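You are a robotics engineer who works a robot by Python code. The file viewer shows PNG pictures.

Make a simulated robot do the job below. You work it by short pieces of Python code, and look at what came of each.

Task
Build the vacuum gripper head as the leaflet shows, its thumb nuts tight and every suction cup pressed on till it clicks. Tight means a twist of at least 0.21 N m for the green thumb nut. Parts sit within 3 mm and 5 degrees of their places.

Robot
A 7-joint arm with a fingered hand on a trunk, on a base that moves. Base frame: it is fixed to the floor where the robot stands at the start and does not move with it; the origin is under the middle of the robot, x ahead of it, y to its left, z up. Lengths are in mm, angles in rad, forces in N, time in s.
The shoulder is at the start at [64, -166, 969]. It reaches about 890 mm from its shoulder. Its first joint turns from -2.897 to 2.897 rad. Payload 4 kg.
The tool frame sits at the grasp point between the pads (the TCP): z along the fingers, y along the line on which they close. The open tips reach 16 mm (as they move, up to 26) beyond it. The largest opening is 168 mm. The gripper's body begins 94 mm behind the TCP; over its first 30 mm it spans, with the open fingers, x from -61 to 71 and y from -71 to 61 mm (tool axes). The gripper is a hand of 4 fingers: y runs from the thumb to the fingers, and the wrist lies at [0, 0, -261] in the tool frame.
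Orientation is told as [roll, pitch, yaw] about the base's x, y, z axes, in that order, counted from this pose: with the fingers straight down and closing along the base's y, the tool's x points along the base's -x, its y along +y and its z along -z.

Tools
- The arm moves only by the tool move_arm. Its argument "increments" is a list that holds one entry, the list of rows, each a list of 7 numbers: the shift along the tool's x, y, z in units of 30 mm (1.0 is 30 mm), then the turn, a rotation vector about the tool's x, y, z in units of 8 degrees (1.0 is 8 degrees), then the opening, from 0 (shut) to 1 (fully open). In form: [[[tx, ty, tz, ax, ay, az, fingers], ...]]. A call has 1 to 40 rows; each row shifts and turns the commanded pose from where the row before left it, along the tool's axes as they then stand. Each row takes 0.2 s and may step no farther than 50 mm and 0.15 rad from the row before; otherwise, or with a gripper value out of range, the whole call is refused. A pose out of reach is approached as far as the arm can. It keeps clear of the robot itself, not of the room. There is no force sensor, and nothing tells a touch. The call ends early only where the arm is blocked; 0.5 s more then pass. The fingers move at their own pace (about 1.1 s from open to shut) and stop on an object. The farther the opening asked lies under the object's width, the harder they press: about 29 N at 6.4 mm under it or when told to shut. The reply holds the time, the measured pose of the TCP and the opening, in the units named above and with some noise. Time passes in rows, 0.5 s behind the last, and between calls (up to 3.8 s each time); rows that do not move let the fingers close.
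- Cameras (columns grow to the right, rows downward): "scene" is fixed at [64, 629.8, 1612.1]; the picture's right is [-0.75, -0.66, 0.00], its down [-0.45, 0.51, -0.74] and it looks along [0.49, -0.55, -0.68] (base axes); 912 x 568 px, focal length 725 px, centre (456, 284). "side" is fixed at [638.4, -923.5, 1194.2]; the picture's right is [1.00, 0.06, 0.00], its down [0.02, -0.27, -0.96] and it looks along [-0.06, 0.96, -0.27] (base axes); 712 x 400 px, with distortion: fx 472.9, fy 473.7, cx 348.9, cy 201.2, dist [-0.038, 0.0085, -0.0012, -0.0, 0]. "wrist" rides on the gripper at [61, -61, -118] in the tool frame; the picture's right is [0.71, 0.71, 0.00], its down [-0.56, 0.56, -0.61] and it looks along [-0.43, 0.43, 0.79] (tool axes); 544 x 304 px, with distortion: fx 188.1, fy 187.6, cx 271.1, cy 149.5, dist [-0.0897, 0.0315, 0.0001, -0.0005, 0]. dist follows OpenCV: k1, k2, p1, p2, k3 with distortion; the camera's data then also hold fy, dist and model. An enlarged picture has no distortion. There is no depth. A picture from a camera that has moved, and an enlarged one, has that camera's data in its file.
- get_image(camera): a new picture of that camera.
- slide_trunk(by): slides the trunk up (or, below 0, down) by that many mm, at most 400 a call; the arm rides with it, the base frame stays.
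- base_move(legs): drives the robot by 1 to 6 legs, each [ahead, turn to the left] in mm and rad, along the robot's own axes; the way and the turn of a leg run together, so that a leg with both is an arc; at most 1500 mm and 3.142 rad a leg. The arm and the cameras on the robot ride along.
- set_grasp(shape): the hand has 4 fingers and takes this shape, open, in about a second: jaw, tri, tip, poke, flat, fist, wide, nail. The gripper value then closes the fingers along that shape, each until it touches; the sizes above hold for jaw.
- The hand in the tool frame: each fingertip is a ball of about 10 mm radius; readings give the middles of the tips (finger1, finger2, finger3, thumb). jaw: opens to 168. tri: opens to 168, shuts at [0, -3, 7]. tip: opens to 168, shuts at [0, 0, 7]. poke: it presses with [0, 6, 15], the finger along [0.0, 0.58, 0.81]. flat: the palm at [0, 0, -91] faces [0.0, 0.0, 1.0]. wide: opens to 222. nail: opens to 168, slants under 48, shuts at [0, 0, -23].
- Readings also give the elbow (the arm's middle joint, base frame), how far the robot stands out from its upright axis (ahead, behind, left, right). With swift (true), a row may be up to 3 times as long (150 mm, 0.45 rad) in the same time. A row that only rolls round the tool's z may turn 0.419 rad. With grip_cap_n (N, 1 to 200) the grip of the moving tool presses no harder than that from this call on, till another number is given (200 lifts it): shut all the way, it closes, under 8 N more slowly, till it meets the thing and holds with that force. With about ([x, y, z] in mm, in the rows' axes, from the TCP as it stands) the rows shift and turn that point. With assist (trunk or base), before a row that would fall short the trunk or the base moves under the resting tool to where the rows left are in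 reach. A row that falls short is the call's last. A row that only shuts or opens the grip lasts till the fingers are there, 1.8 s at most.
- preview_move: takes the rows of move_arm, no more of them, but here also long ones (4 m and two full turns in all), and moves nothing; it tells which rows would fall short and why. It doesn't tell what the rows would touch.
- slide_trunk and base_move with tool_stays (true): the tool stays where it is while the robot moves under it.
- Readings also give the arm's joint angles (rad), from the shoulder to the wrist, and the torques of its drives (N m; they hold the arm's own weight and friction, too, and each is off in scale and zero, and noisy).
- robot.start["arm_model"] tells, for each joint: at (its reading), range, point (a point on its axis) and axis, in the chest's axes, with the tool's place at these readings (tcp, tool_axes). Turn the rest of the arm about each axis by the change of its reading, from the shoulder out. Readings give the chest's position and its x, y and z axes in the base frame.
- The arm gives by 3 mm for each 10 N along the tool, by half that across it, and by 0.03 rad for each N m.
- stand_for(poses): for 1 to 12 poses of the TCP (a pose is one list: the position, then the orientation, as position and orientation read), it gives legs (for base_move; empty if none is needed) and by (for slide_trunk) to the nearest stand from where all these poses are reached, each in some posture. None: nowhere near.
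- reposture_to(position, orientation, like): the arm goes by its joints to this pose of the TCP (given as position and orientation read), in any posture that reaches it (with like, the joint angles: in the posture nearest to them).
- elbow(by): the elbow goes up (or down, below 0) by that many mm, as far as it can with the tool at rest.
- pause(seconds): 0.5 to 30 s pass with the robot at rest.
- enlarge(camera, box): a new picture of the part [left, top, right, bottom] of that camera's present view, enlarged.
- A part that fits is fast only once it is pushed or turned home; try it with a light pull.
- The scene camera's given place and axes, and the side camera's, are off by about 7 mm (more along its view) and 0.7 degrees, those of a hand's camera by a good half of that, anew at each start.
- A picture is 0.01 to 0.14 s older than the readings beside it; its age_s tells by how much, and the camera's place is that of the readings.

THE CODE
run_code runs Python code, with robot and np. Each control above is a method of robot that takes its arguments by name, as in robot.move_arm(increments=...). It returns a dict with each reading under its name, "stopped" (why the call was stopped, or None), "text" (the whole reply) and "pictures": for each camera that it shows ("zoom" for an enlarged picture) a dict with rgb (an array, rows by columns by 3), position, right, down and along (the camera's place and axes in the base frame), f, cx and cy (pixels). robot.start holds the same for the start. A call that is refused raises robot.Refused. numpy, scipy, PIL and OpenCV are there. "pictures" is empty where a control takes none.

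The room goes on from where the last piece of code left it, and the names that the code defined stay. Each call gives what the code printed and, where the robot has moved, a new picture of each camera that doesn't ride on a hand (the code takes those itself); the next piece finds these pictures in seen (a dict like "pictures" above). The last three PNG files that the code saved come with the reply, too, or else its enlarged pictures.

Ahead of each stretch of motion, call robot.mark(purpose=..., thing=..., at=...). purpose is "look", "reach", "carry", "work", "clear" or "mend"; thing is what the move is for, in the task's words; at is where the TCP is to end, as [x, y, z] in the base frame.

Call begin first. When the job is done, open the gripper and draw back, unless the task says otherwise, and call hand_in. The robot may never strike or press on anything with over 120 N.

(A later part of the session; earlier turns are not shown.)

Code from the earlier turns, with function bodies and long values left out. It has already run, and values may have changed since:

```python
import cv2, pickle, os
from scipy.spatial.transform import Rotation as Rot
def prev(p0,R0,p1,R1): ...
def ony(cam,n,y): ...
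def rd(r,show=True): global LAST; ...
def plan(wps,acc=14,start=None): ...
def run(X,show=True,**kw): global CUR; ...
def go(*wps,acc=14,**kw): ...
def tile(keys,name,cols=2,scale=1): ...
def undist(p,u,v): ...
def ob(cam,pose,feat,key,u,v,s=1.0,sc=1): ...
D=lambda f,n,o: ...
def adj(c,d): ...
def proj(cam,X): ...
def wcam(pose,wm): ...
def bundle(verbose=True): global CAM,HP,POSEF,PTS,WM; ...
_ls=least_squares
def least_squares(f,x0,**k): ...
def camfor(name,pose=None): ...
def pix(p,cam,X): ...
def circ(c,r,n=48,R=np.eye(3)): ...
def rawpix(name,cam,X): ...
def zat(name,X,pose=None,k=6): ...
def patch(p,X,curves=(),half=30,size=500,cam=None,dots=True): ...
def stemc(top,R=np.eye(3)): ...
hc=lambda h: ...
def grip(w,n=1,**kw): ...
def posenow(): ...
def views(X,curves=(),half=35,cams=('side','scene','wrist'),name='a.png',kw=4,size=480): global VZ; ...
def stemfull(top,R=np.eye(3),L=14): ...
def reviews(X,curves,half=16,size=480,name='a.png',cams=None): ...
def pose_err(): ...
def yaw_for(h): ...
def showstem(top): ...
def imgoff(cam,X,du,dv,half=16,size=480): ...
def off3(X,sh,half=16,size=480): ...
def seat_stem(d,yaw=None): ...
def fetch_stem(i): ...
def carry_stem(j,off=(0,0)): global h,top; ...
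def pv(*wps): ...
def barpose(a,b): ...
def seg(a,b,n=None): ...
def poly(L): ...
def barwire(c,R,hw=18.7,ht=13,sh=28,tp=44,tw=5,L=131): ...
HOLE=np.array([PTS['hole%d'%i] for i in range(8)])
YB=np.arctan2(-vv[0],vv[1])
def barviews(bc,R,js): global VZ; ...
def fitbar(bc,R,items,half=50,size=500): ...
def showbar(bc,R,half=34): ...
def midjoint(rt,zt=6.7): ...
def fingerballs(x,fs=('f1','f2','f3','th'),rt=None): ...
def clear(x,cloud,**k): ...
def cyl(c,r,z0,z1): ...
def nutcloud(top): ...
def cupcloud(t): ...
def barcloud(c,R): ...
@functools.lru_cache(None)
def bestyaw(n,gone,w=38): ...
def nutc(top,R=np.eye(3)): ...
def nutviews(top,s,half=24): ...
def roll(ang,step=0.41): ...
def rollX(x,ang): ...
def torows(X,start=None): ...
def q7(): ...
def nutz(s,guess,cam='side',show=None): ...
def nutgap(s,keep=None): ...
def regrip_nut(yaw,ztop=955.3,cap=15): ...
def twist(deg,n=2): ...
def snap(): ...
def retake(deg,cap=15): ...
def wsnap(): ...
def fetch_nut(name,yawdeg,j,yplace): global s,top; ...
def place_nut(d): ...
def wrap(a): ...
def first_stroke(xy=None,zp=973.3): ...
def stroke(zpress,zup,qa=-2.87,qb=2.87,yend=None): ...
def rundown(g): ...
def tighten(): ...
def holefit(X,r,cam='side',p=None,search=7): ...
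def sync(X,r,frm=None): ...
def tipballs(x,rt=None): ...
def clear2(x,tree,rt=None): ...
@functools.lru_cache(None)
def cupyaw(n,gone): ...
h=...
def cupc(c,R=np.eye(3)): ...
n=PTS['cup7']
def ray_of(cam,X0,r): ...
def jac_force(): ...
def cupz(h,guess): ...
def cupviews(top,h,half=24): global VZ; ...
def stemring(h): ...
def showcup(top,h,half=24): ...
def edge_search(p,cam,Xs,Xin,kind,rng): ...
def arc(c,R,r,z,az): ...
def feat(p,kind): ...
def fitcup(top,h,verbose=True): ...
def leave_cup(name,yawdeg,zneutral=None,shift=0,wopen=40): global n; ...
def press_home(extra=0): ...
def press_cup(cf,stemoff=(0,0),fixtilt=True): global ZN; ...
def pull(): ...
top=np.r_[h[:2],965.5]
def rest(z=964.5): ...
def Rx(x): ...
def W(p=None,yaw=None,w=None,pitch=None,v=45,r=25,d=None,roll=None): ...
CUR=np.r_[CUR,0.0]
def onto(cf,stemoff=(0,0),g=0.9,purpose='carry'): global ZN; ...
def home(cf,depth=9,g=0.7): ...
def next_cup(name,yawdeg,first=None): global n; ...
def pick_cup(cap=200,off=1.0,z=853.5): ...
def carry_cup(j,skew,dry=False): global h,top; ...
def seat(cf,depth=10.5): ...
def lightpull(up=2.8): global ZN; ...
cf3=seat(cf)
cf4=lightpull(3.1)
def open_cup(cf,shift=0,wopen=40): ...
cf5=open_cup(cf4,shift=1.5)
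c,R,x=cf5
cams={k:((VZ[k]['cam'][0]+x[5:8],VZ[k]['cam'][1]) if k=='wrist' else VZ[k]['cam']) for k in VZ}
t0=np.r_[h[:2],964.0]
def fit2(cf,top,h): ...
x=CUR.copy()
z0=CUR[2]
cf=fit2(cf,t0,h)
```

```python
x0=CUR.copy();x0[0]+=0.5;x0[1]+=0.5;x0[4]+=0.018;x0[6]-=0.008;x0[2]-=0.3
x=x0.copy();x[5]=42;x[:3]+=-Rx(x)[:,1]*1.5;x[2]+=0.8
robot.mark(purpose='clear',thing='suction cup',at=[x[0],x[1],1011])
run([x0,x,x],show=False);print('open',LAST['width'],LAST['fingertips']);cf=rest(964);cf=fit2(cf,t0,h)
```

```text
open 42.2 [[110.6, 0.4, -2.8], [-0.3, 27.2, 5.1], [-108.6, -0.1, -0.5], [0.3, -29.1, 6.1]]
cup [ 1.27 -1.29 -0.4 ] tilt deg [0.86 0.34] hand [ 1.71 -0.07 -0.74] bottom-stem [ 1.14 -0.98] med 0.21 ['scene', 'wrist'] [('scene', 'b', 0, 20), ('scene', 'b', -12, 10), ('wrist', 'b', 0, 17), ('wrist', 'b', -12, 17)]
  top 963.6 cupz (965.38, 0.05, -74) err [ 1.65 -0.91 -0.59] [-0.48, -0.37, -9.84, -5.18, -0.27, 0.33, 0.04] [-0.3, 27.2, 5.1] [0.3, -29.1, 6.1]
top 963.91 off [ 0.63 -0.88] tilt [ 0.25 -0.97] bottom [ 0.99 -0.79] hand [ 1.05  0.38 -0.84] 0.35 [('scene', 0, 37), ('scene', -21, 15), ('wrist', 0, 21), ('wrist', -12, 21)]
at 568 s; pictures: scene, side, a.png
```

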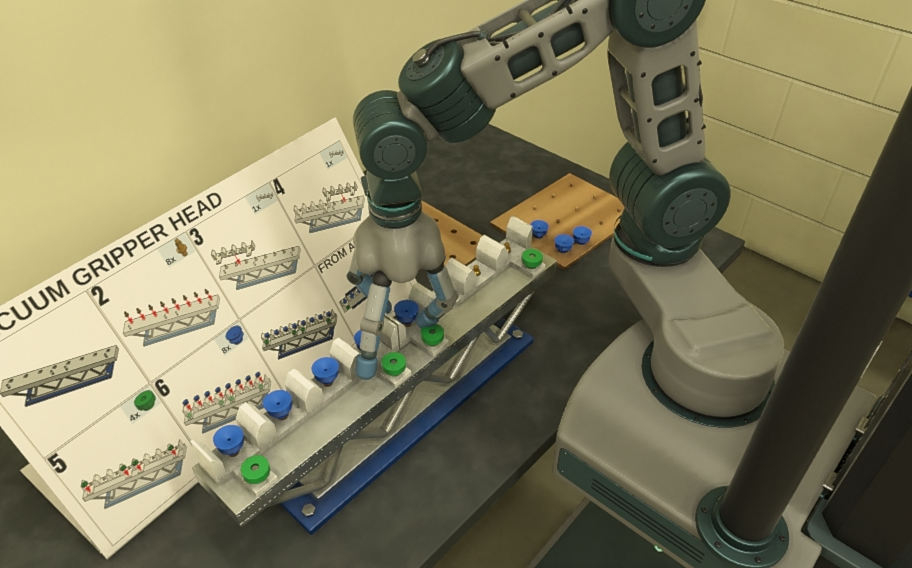

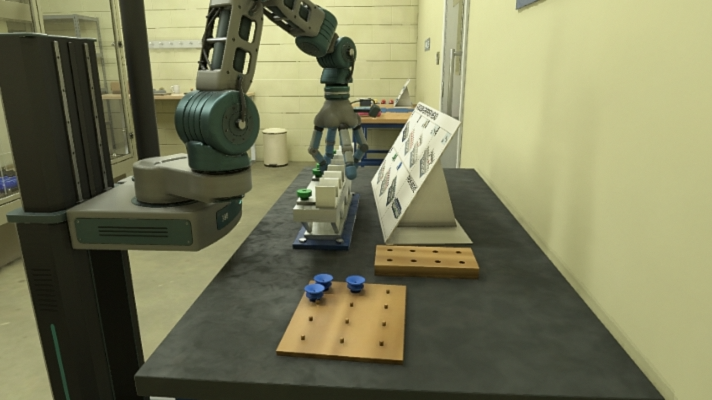

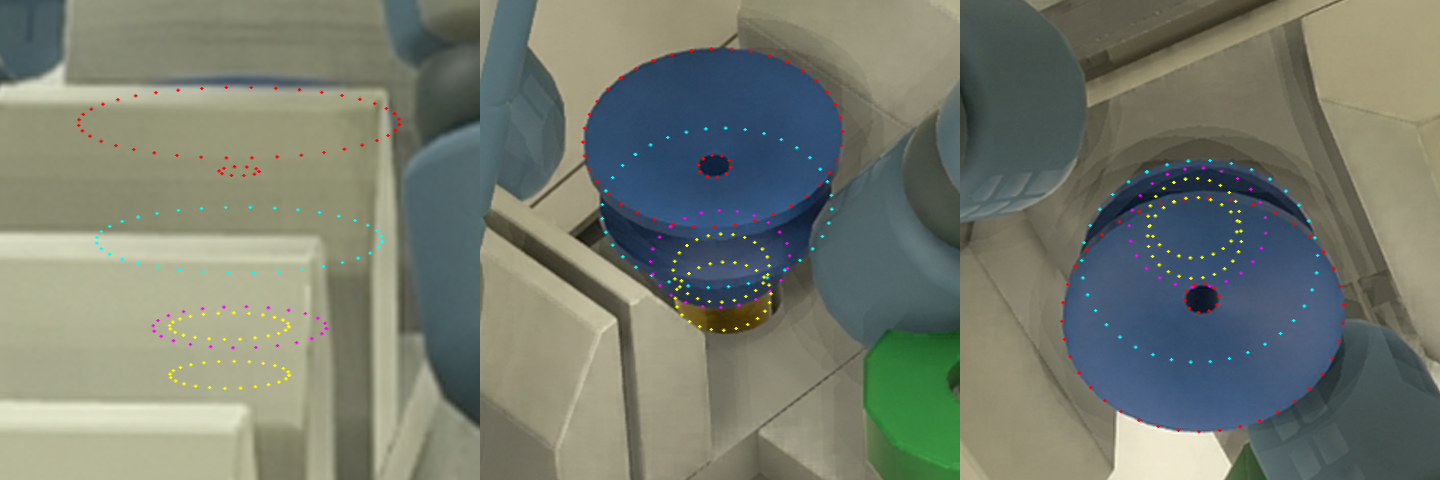

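```python
next_cup('cup4',38,first=[W(d=[0,0,4],w=46,v=5,r=2)])
print([cupz(HOLE[j],964.5) for j in (7,6,5,4,3)])
views(n,cupc(n+[0,0,5]),half=40,kw=3,name='s.png',size=400,cams=('side','wrist'))
tile([patch(zat('scene',HOLE[j]+[0,0,22]),HOLE[j]+[0,0,22],cupc(np.r_[HOLE[j][:2],964.2]),22,440) for j in (7,6,5,4,3)],'a.png',3)
```

```text
[[123.9, -0.2, -14.1], [0.5, 33.2, 6.8], [-124.1, 0.2, -12.1], [0.8, -31.6, 7.4]] [1.131, -0.993, 0.321, 2.142, -0.002, 0.679, -2.377] [0.002, 0.001, 0.669]
sync: wrist says hand is off by [0.4 0.8] reading [-0.13  0.9  -0.4 ] contrast -109
yaw fix 0.0036
[(964.52, 0.32, -156), (964.6, 0.94, -152), (964.77, 0.56, -147), (964.12, 0.03, -143), (964.83, 0.37, -143)]
at 573 s; pictures: scene, side, s.png, a.png
```

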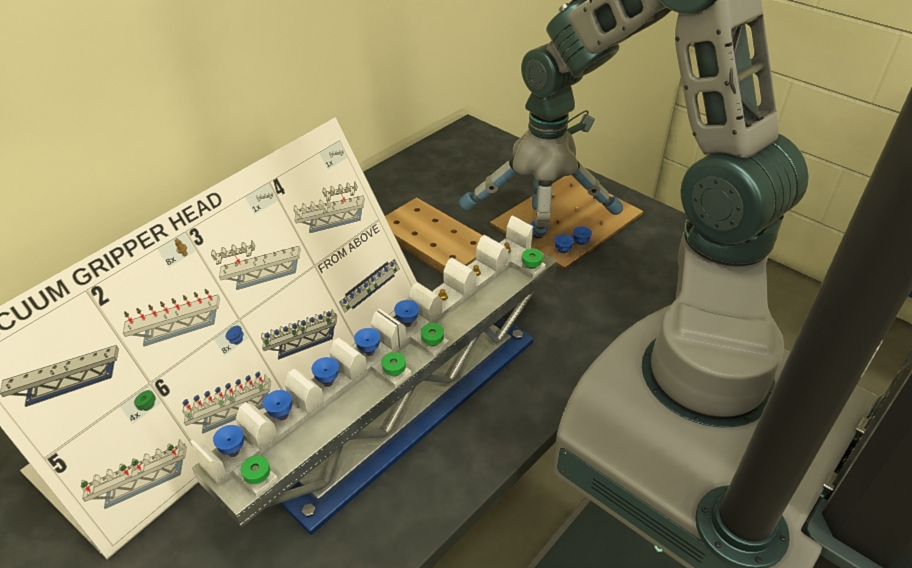

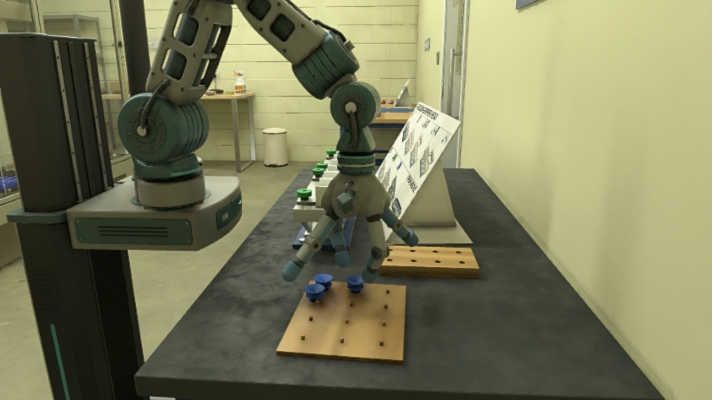

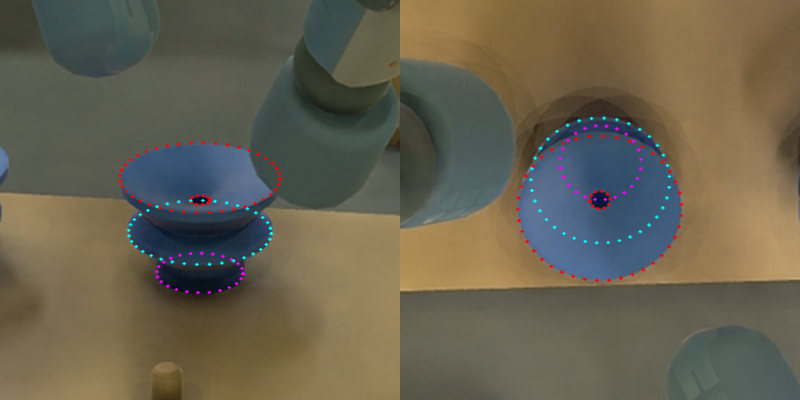

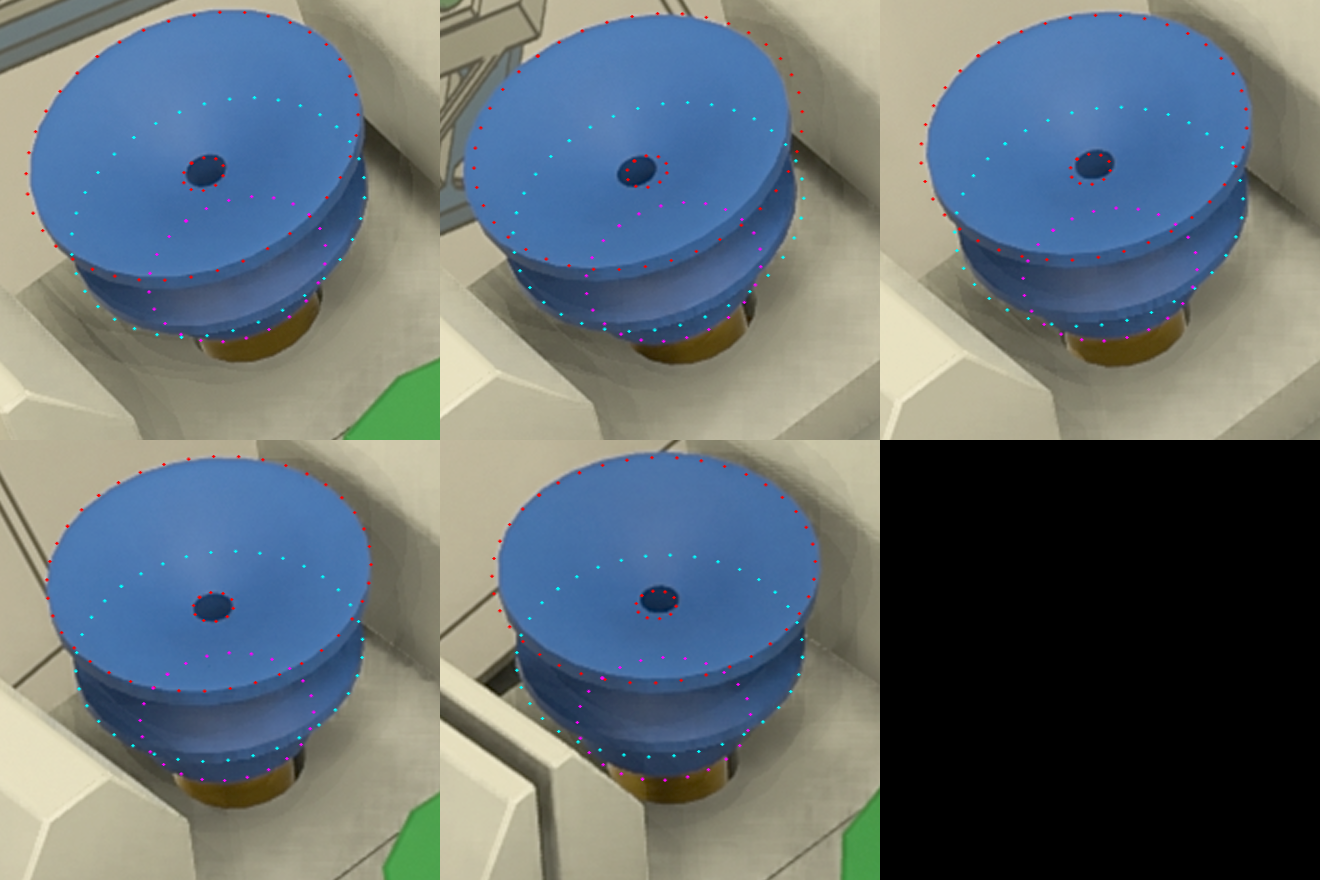

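```python
def carry_cup(j,skew,dry=False):
    global h,top
    h=HOLE[j];yp=YB+np.radians(90+skew);y=CUR[3];f=CUR[:3].copy()
    X=plan([W(d=[0,0,50],v=22,r=18),W([0.5*(f[0]+570),min(f[1]+10,-190),1011],r=50,yaw=y+(yp-y)*0.45,v=40),W([h[0],h[1],1012],yaw=yp,r=22),W([h[0],h[1],982],v=12)],acc=12)
    pr=robot.preview_move(increments=[torows(np.vstack([X,X[-1]-[0,0,24,0,0,0,0]]))])['text']
    if dry: print(pr);return X
    assert pr.startswith('every'),pr
    robot.mark(purpose='carry',thing='suction cup',at=list(X[-1,:3]))
    run(X)
    top=np.r_[h[:2],CUR[2]-4.0];cupviews(top,h)
pick_cup()
X=carry_cup(2,20.5,dry=True);print(np.round(X[:,:4],1))
```

```text
at cup [-0.85  0.98 -1.1 ]
grip 28.5 [[113.3, -0.5, -4.0], [0.4, 23.2, 8.2], [-111.9, 0.4, -4.8], [0.1, -20.7, 5.6]]
every row is in reach
fingertips at the last pose, as now bent (base frame): [[589.0, 7.0, 961.0], [531.0, 107.0, 950.0], [515.0, 221.0, 961.0], [571.0, 121.0, 952.0]]
[[ 612.8 -196.8  859.1    0.7]
 [ 612.8 -196.8  876.     0.7]
 [ 612.6 -196.7  893.7    0.7]
 [ 611.4 -196.4  909.7    0.7]
 [ 609.3 -195.7  921.1    0.8]
 [ 605.9 -194.6  937.9    0.8]
 [ 601.5 -193.2  960.     1. ]
 [ 597.5 -192.   980.1    1.1]
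 [ 594.2 -187.9  994.6    1.1]
 [ 590.5 -175.1 1005.2    1.2]
 [ 586.5 -151.6 1010.7    1.3]
 [ 582.7 -122.9 1011.2    1.4]
 [ 577.6  -84.1 1011.3    1.5]
 [ 572.   -40.8 1011.5    1.6]
 [ 566.4    2.4 1011.6    1.7]
 [ 560.9   44.2 1011.8    1.7]
 [ 556.8   76.1 1011.9    1.8]
 [ 554.    97.1 1011.6    1.9]
 [ 552.2  111.5 1002.4    1.9]
 [ 551.8  114.   987.6    1.9]
 [ 551.8  114.   982.     1.9]]
at 576 s; pictures: scene, side, s.png
```

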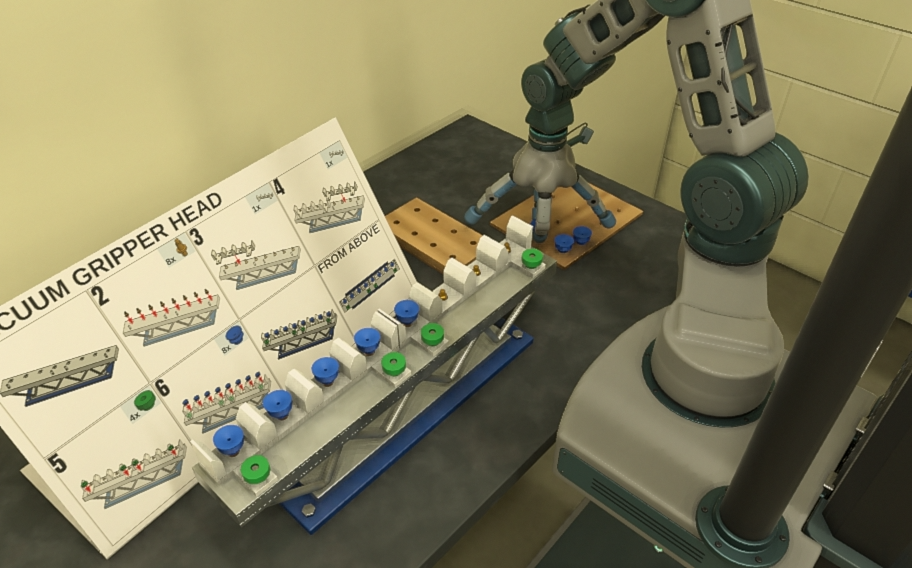

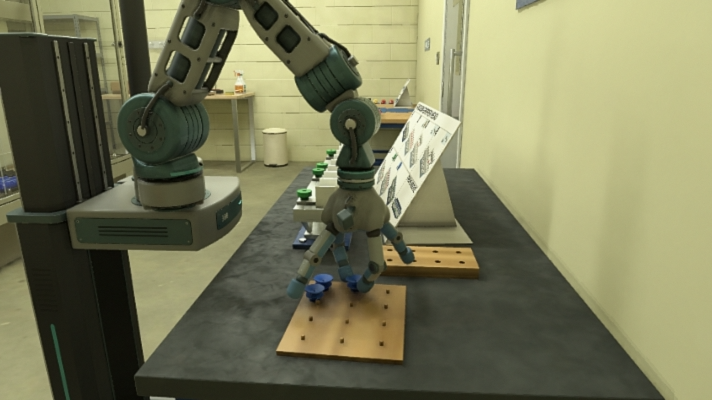

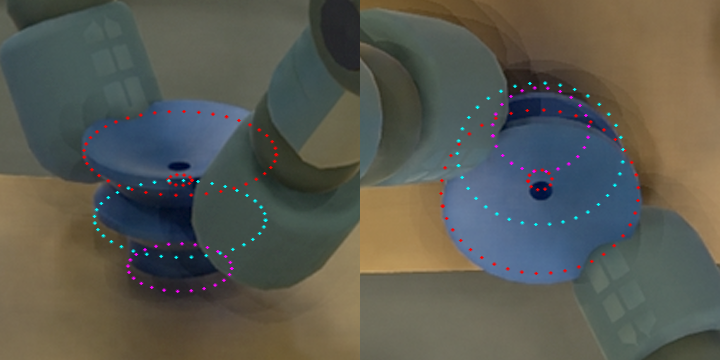

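```python
carry_cup(2,20.5)
cf=fitcup(top,h)
```

```text
n 21 cmd [551.84 114.04 982.     1.91   0.     0.     0.  ] err [ 1.76  0.36 -1.1 ]
t 580.2 p [553.6, 114.4, 980.9] o [-0.002, 0.002, 1.904] w 28.4 stop None 
  q [0.625, -1.449, -0.033, 2.168, 0.005, 1.005, -2.655] tq [0.44, 0.04, -8.19, -5.41, -0.12, -0.06, 0.05] 
  tips [[97.1, 0.9, 5.2], [0.7, 22.2, 5.7], [-96.0, -0.5, 4.9], [0.2, -20.9, 5.2]] chest [160.9, -0.4, 1100.5]
cup [-0.27  0.67  0.2 ] tilt deg [-0.08 -0.99] hand [ 0.53  0.37 -1.15] bottom-stem [0.09 0.64] med 0.21 ['scene', 'wrist'] [('side', 'b', 0, 17), ('side', 'l', 0, 16), ('scene', 'b', 0, 19), ('scene', 'b', -12, 9), ('wrist', 'b', 0, 17), ('wrist', 'b', -12, 17), ('wrist', 'y', 8, 16)]
at 580 s; pictures: scene, side, a.png
```

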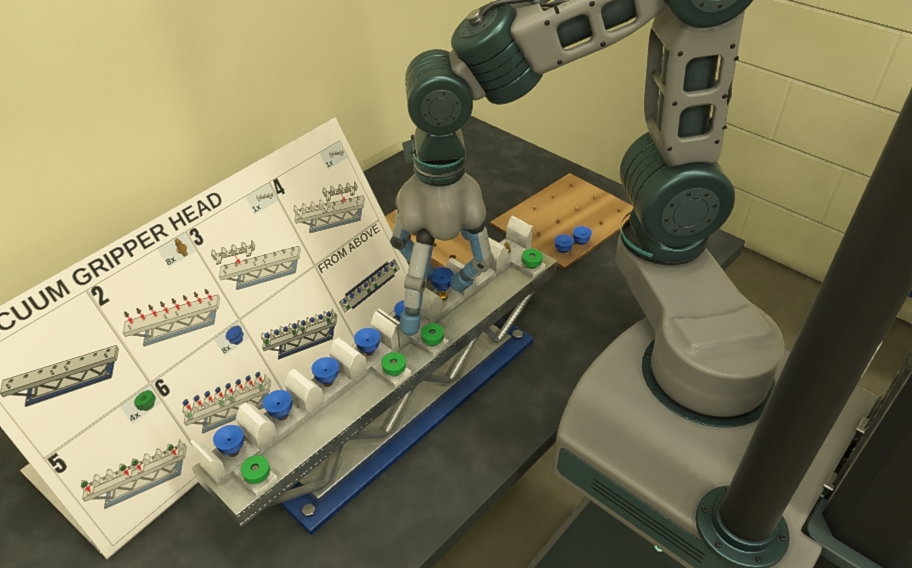

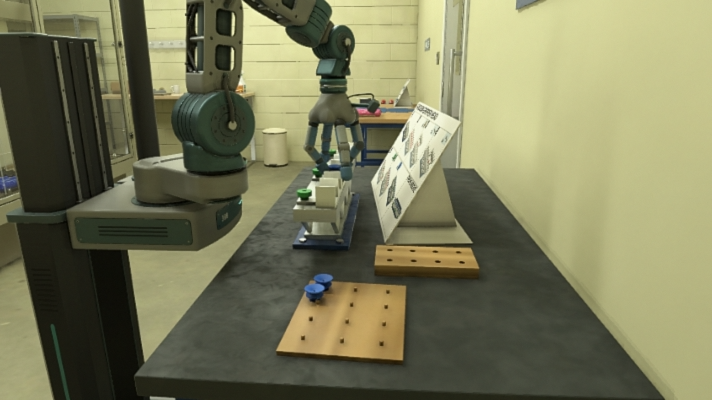

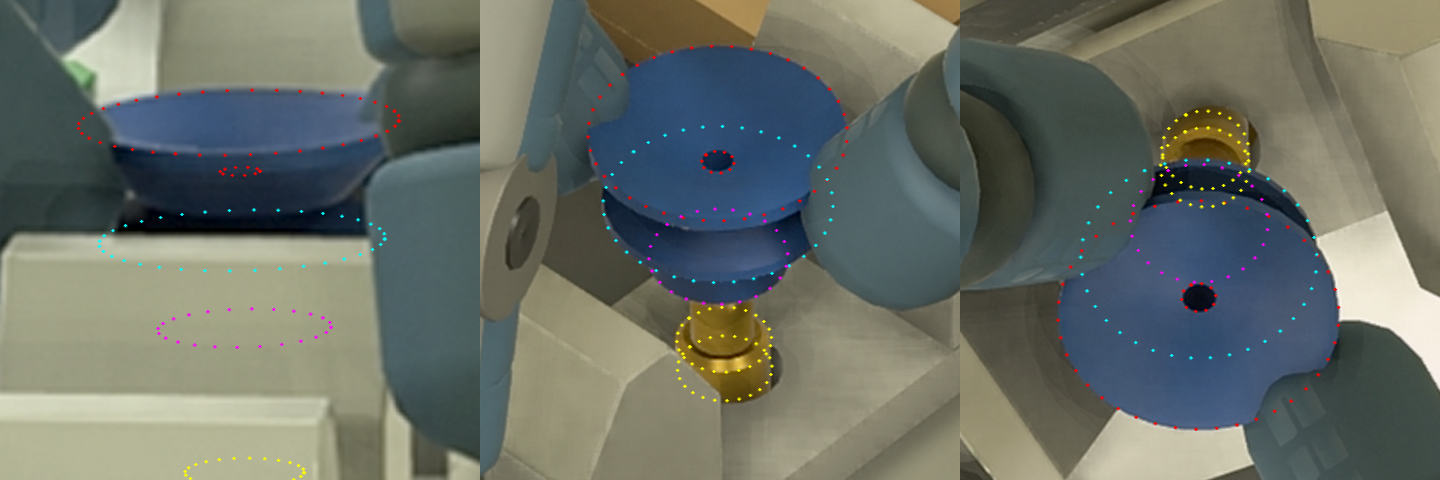

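```python
cf3=seat(cf,depth=10);HZ=cf3[2][7]
assert cf3[0][2]<964.8
cf4=lightpull(3.0);t0=np.r_[h[:2],964.0];cf4=fit2(cf4,t0,h)
```

```text
on [552.05 113.37 973.8    1.91   0.01   0.     0.  ] 968.3002323421304
cup [-0.43 -0.45  1.74] tilt deg [0.81 0.02] hand [ 0.1  -0.02  0.6 ] bottom-stem [-0.44 -0.15] med 0.2 ['scene', 'wrist'] [('side', 'b', 0, 17), ('side', 'l', 0, 17), ('scene', 'b', 0, 19), ('scene', 'b', -12, 8), ('wrist', 'b', 0, 17), ('wrist', 'b', -12, 17), ('wrist', 'y', 8, 15)]
  top 971.74 cupz (971.75, 0.57, -75) err [ 0.95 -0.37 -1.1 ] [-0.08, 0.34, -7.5, -5.32, -0.03, -0.13, 0.03] [0.7, 22.2, 5.7] [0.2, -20.9, 5.2]
Traceback (most recent call last):
  File "code140", line 1, in <module>
    cf3=seat(cf,depth=10);HZ=cf3[2][7]
  File "code128", line 3, in seat
    c=cf2[0];assert c[2]<971.5 and np.linalg.norm((c-h)[:2])<1.6 and np.abs(cf2[2][3:5]).max()<0.06,'check'
                    ^^^^^^^^^^^^^^^^^^^^^^^^^^^^^^^^^^^^^^^^^^^^^^^^^^^^^^^^^^^^^^^^^^^^^^^^^^^^^^^
AssertionError: check
at 581 s; pictures: scene, side, a.png
```

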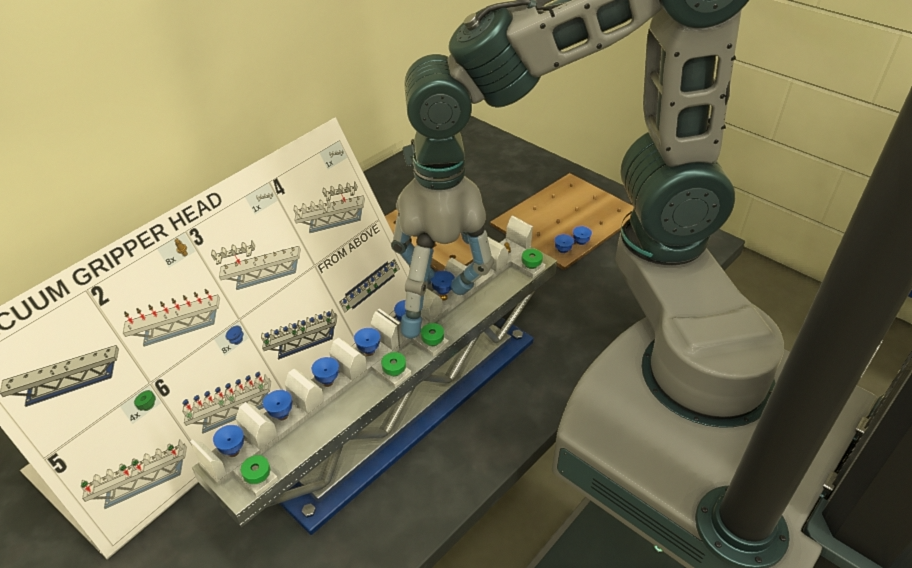

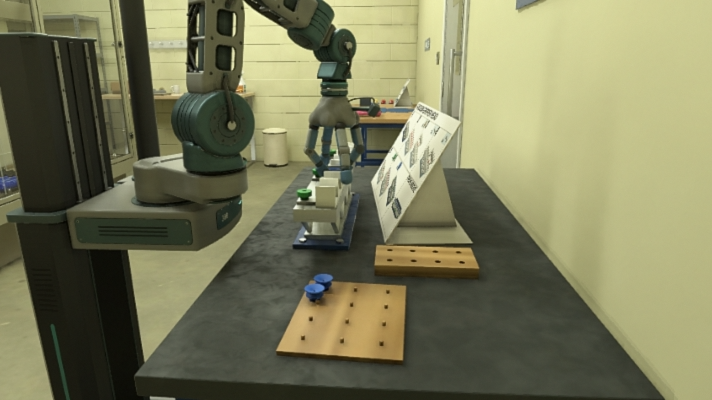

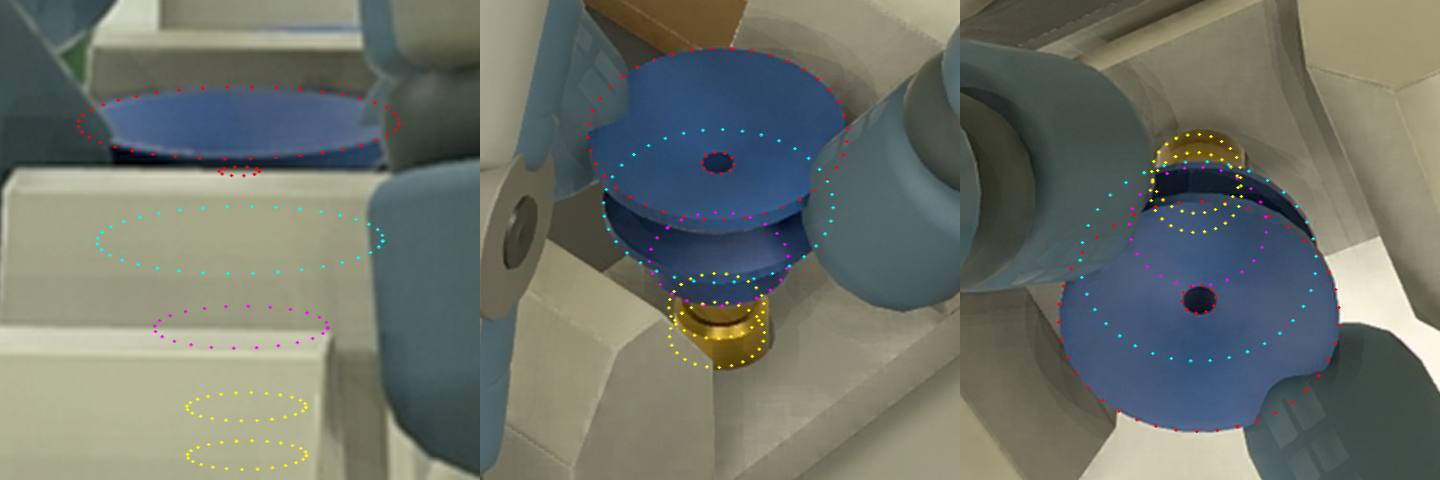

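```python
cf2=fitcup(np.r_[h[:2],971.0],h)
cf3=home(cf2,depth=10.5,g=0.6);HZ=cf3[2][7]
assert cf3[0][2]<964.8
cf4=lightpull(3.0);t0=np.r_[h[:2],964.0];cf4=fit2(cf4,t0,h)
```

```text
cup [-0.45 -0.45  0.74] tilt deg [0.79 0.07] hand [ 0.09 -0.03  0.62] bottom-stem [-0.48 -0.16] med 0.21 ['scene', 'wrist'] [('side', 'b', 0, 17), ('side', 'l', 0, 17), ('scene', 'b', 0, 19), ('scene', 'b', -12, 8), ('wrist', 'b', 0, 17), ('wrist', 'b', -12, 17), ('wrist', 'y', 8, 15)]
pressed [552.32 113.64 957.8    1.91   0.01   0.    -0.01]
cup [-2.02  0.29  2.17] tilt deg [ 0.08 -7.04] hand [-3.42 -0.03 -2.94] bottom-stem [0.55 0.32] med 0.27 ['scene', 'wrist'] [('side', 'b', 0, 14), ('scene', 'b', 0, 19), ('scene', 'b', -12, 11), ('wrist', 'b', 0, 17), ('wrist', 'b', -12, 17), ('wrist', 'y', 8, 8)]
  top 966.47 cupz (965.81, 0.86, -78) err [-2.62 -0.94 -3.5 ] [0.1, 0.54, -11.9, -9.7, 0.71, -1.58, 0.0] [-0.2, 13.9, 2.0] [-0.4, -16.1, 4.3]
Traceback (most recent call last):
  File "code141", line 3, in <module>
    assert cf3[0][2]<964.8
           ^^^^^^^^^^^^^^^
AssertionError
at 583 s; pictures: scene, side, a.png
```

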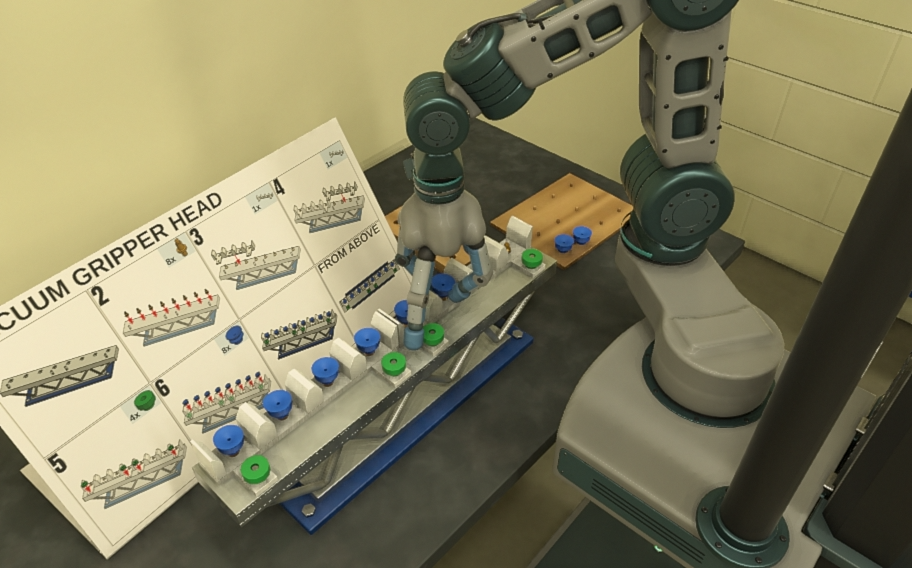

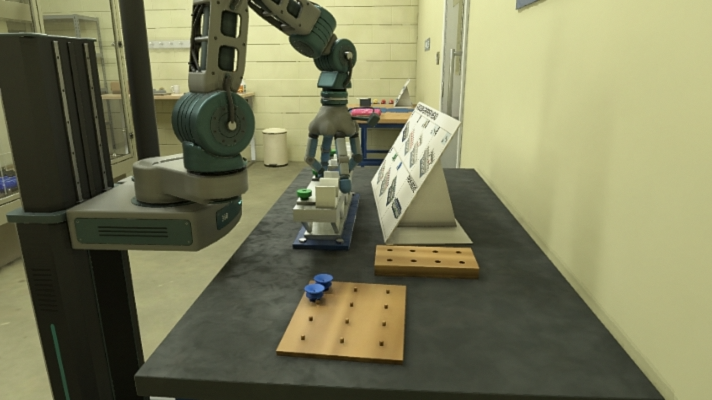

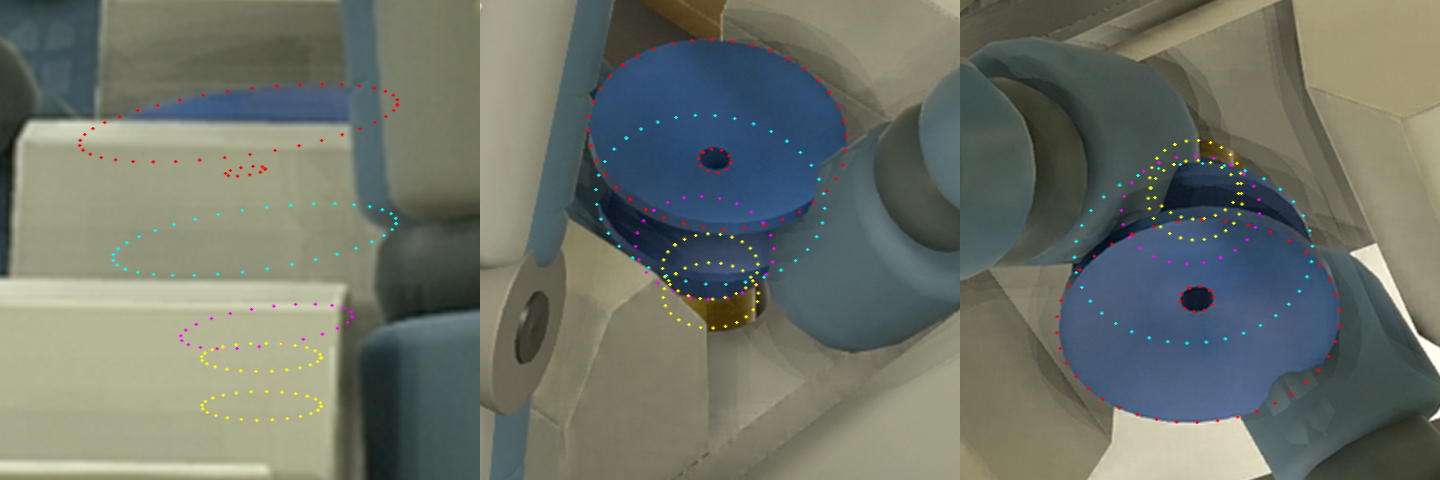

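```python
robot.mark(purpose='mend',thing='suction cup',at=[CUR[0],CUR[1],965])
x=CUR.copy();x[5]=46;x[2]=956.5;x[0]-=0.5;x[1]+=0.5
run([x,x],show=False);print(LAST['width'],LAST['fingertips'],pose_err())
assert LAST['width']>40
go(W([CUR[0],CUR[1],965.3],pitch=0,roll=0,v=6),show=False);cf=rest(966.5)
```

```text
45.1 [[109.3, 0.0, -0.9], [-0.4, 26.7, 4.2], [-110.1, -0.2, -1.7], [0.1, -28.9, 4.6]] [ 1.78 -0.14  0.1 ]
cup [11.03 -5.76 -5.67] tilt deg [ 0.72 22.38] hand [-2.6  -0.13 -9.85] bottom-stem [ 3.03 -5.5 ] med 0.24 [] [('scene', 'b', 0, 14), ('scene', 'b', -12, 11), ('wrist', 'b', 0, 18), ('wrist', 'b', -12, 18)]
  top 960.83 cupz (960.18, 10.11, -34) err [ 1.18 -0.24 -1.3 ] [-0.14, 0.06, -8.17, -5.6, -0.11, 0.0, 0.06] [-1.0, 32.5, 7.1] [-0.2, -32.3, 6.6]
at 585 s; pictures: scene, side, a.png
```

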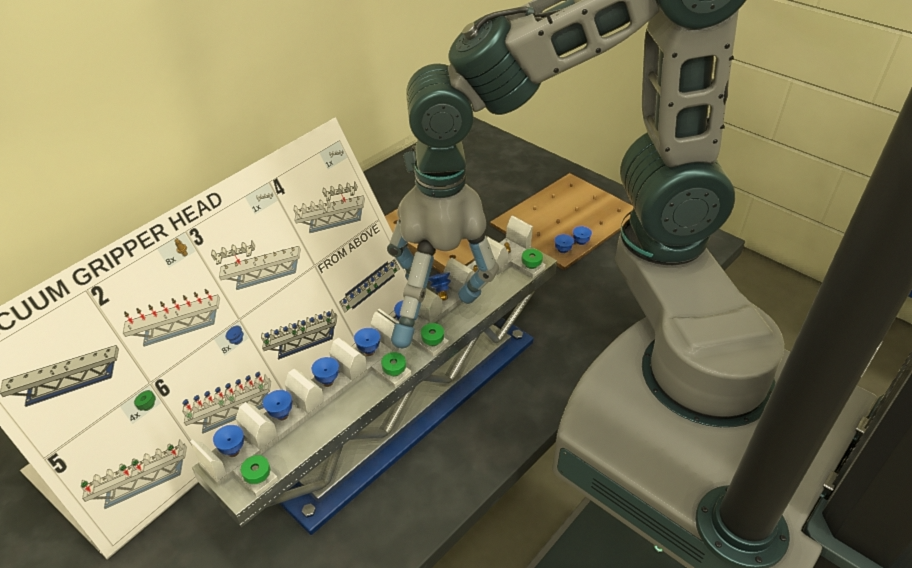

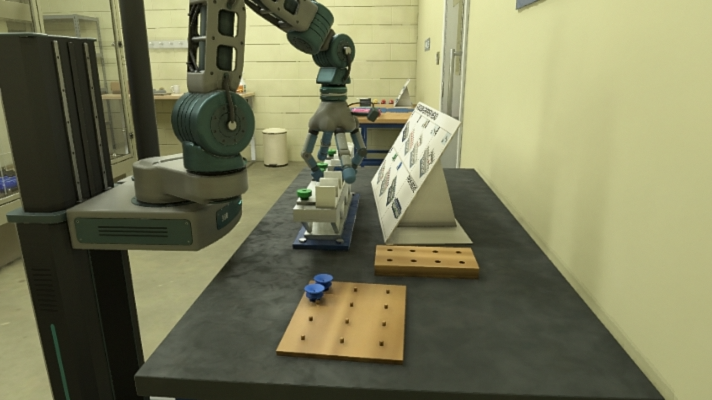

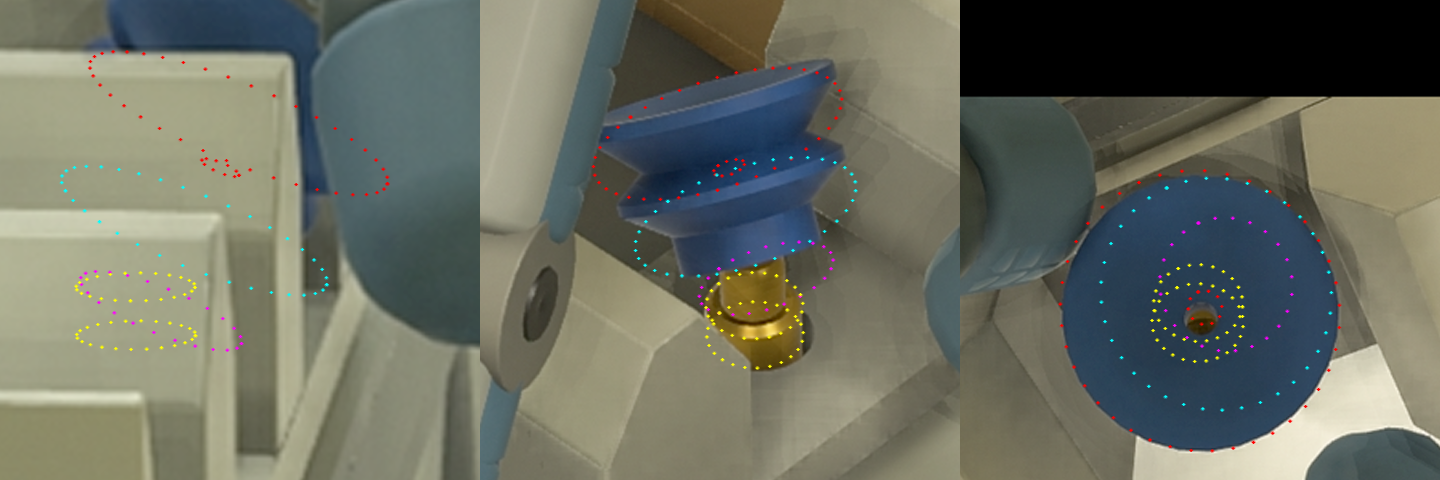

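```python
t=np.r_[h[:2]+[8,-4],962]
VZ={c:zat(c,t,posenow(),k=3 if c=='wrist' else 6) for c in('side','scene','wrist')}
tile([patch(VZ[k],t,[],45,640,cam=VZ[k]['cam']) for k in VZ],'a.png',3)
r=robot.get_image(camera='wrist');from PIL import Image
Image.fromarray(r['pictures']['wrist']['rgb']).resize((1088,608)).save('b.png')
print(CUR,LAST['position'],LAST['fingertips'],LAST['width'])
```

```text
[551.82 114.14 965.3    1.91   0.    46.     0.  ] [553.0, 113.9, 964.0] [[124.8, -0.1, -12.9], [-1.0, 32.5, 7.1], [-124.4, 0.2, -12.2], [-0.2, -32.3, 6.6]] 45.4
at 585 s; pictures: a.png, b.png
```

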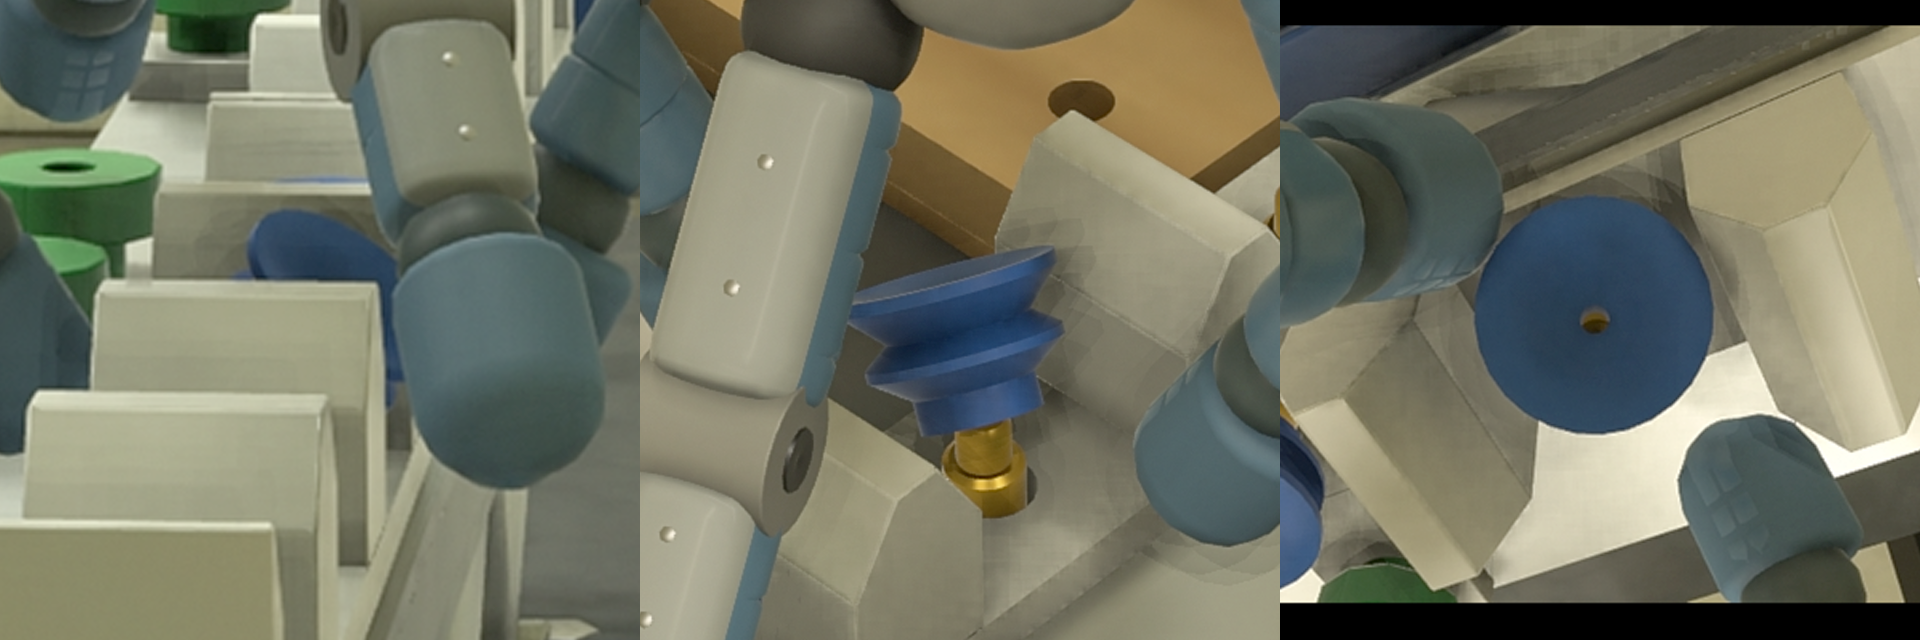

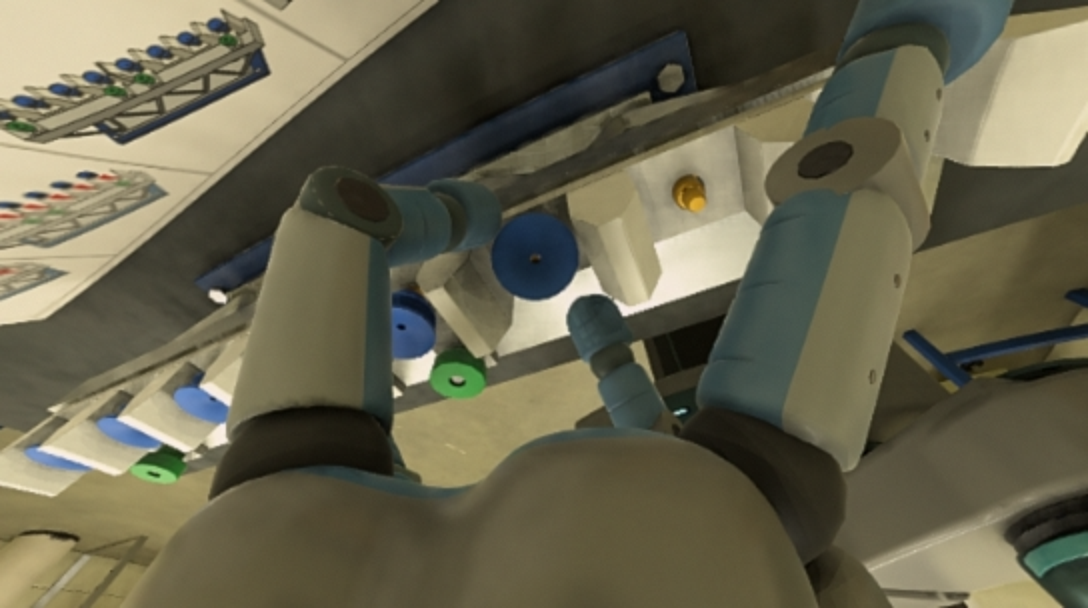

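```python
from scipy.optimize import minimize
from scipy import ndimage as ndi
PROF=[(16,0),(16,-1.5),(10.7,-7),(14.3,-10.6),(14.3,-12),(8.7,-16.2),(8.7,-21)]
def silh(p,cam,c,R,shape,ss=2):
    m=np.zeros((shape[0]*ss,shape[1]*ss),np.uint8);az=np.linspace(0,2*np.pi,48,endpoint=False)
    Ps=[np.atleast_2d(pix(p,cam,arc(c,R,r_,z,az))) for r_,z in PROF]
    for a,b in zip(Ps[:-1],Ps[1:]):
        H=cv2.convexHull(np.round((np.vstack([a,b])*ss-0.5)*16).astype(np.int32));cv2.fillConvexPoly(m,H,255,cv2.LINE_AA,4)
    return cv2.resize(m,(shape[1],shape[0]),interpolation=cv2.INTER_AREA)/255.
def bluemask(p):
    a=p['rgb'].astype(float);return np.clip(((a[...,2]-a[...,1])/(a.sum(2)+30)-0.055)/0.04+0.5,0,1)
def axisR(a): return Rot.from_rotvec([a[0],a[1],0]).as_matrix()
MK={k:bluemask(VZ[k]) for k in VZ}
def silfit(c0,a0,cams,occl):
    rois={}
    for k in cams:
        s=silh(VZ[k],cams[k],c0,axisR(a0),MK[k].shape,1)>0.5
        rois[k]=ndi.binary_dilation(s,iterations=28)
    def cost(x):
        R=axisR(x[3:5]/20);e=0
        for k in cams:
            s=silh(VZ[k],cams[k],x[:3],R,MK[k].shape,1);d=s-MK[k]
            sc=(VZ[k]['f']/((x[:3]-cams[k][0])@cams[k][1][2]))**2
            e+=(np.sum(np.clip(-d,0,1)[rois[k]])+np.sum((np.clip(d,0,1)*occl[k])[rois[k]]))/sc
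        return e
    so=minimize(cost,np.r_[c0,np.array(a0)*20],method='Powell',options=dict(xtol=0.02,ftol=1e-3,maxfev=1500))
    return so.x[:3],so.x[3:5]/20,so.fun
cams={k:(VZ[k]['cam'][0]+([0.6,0,-0.8] if k=='wrist' else 0),VZ[k]['cam'][1]) for k in VZ}
def fingermask(p):
    a=p['rgb'].astype(float);return ((a[...,2]-a[...,0])/(a.sum(2)+30)>0.02)&(bluemask(p)<0.2)
occl={'wrist':1.0-0.9*fingermask(VZ['wrist']),'scene':1.0-0.9*fingermask(VZ['scene']),'side':0.0*MK['side']}
ax=np.array([0.52,-0.24,0.82]);a0=np.cross([0,0,1],ax);a0=a0/np.linalg.norm(a0)*np.arccos(ax[2]/np.linalg.norm(ax))
c0=np.r_[h[:2],951]+21*ax
c,a,f=silfit(c0,a0[:2],cams,occl);R=axisR(a)
print(c-np.r_[h[:2],0],np.degrees(a),R[:,2],'bottom',c-21*R[:,2]-np.r_[h[:2],0],f)
tile([patch(VZ[k],c-10*R[:,2],cupc(c,R)+stemring(h),30,600,cam=cams[k]) for k in VZ],'a.png',3)
```

```text
[ 12.7   -5.3  966.48] [16.92 36.92] [ 0.59 -0.27  0.76] bottom [  0.27   0.4  950.54] 78.90838224656093
at 585 s; pictures: a.png
```

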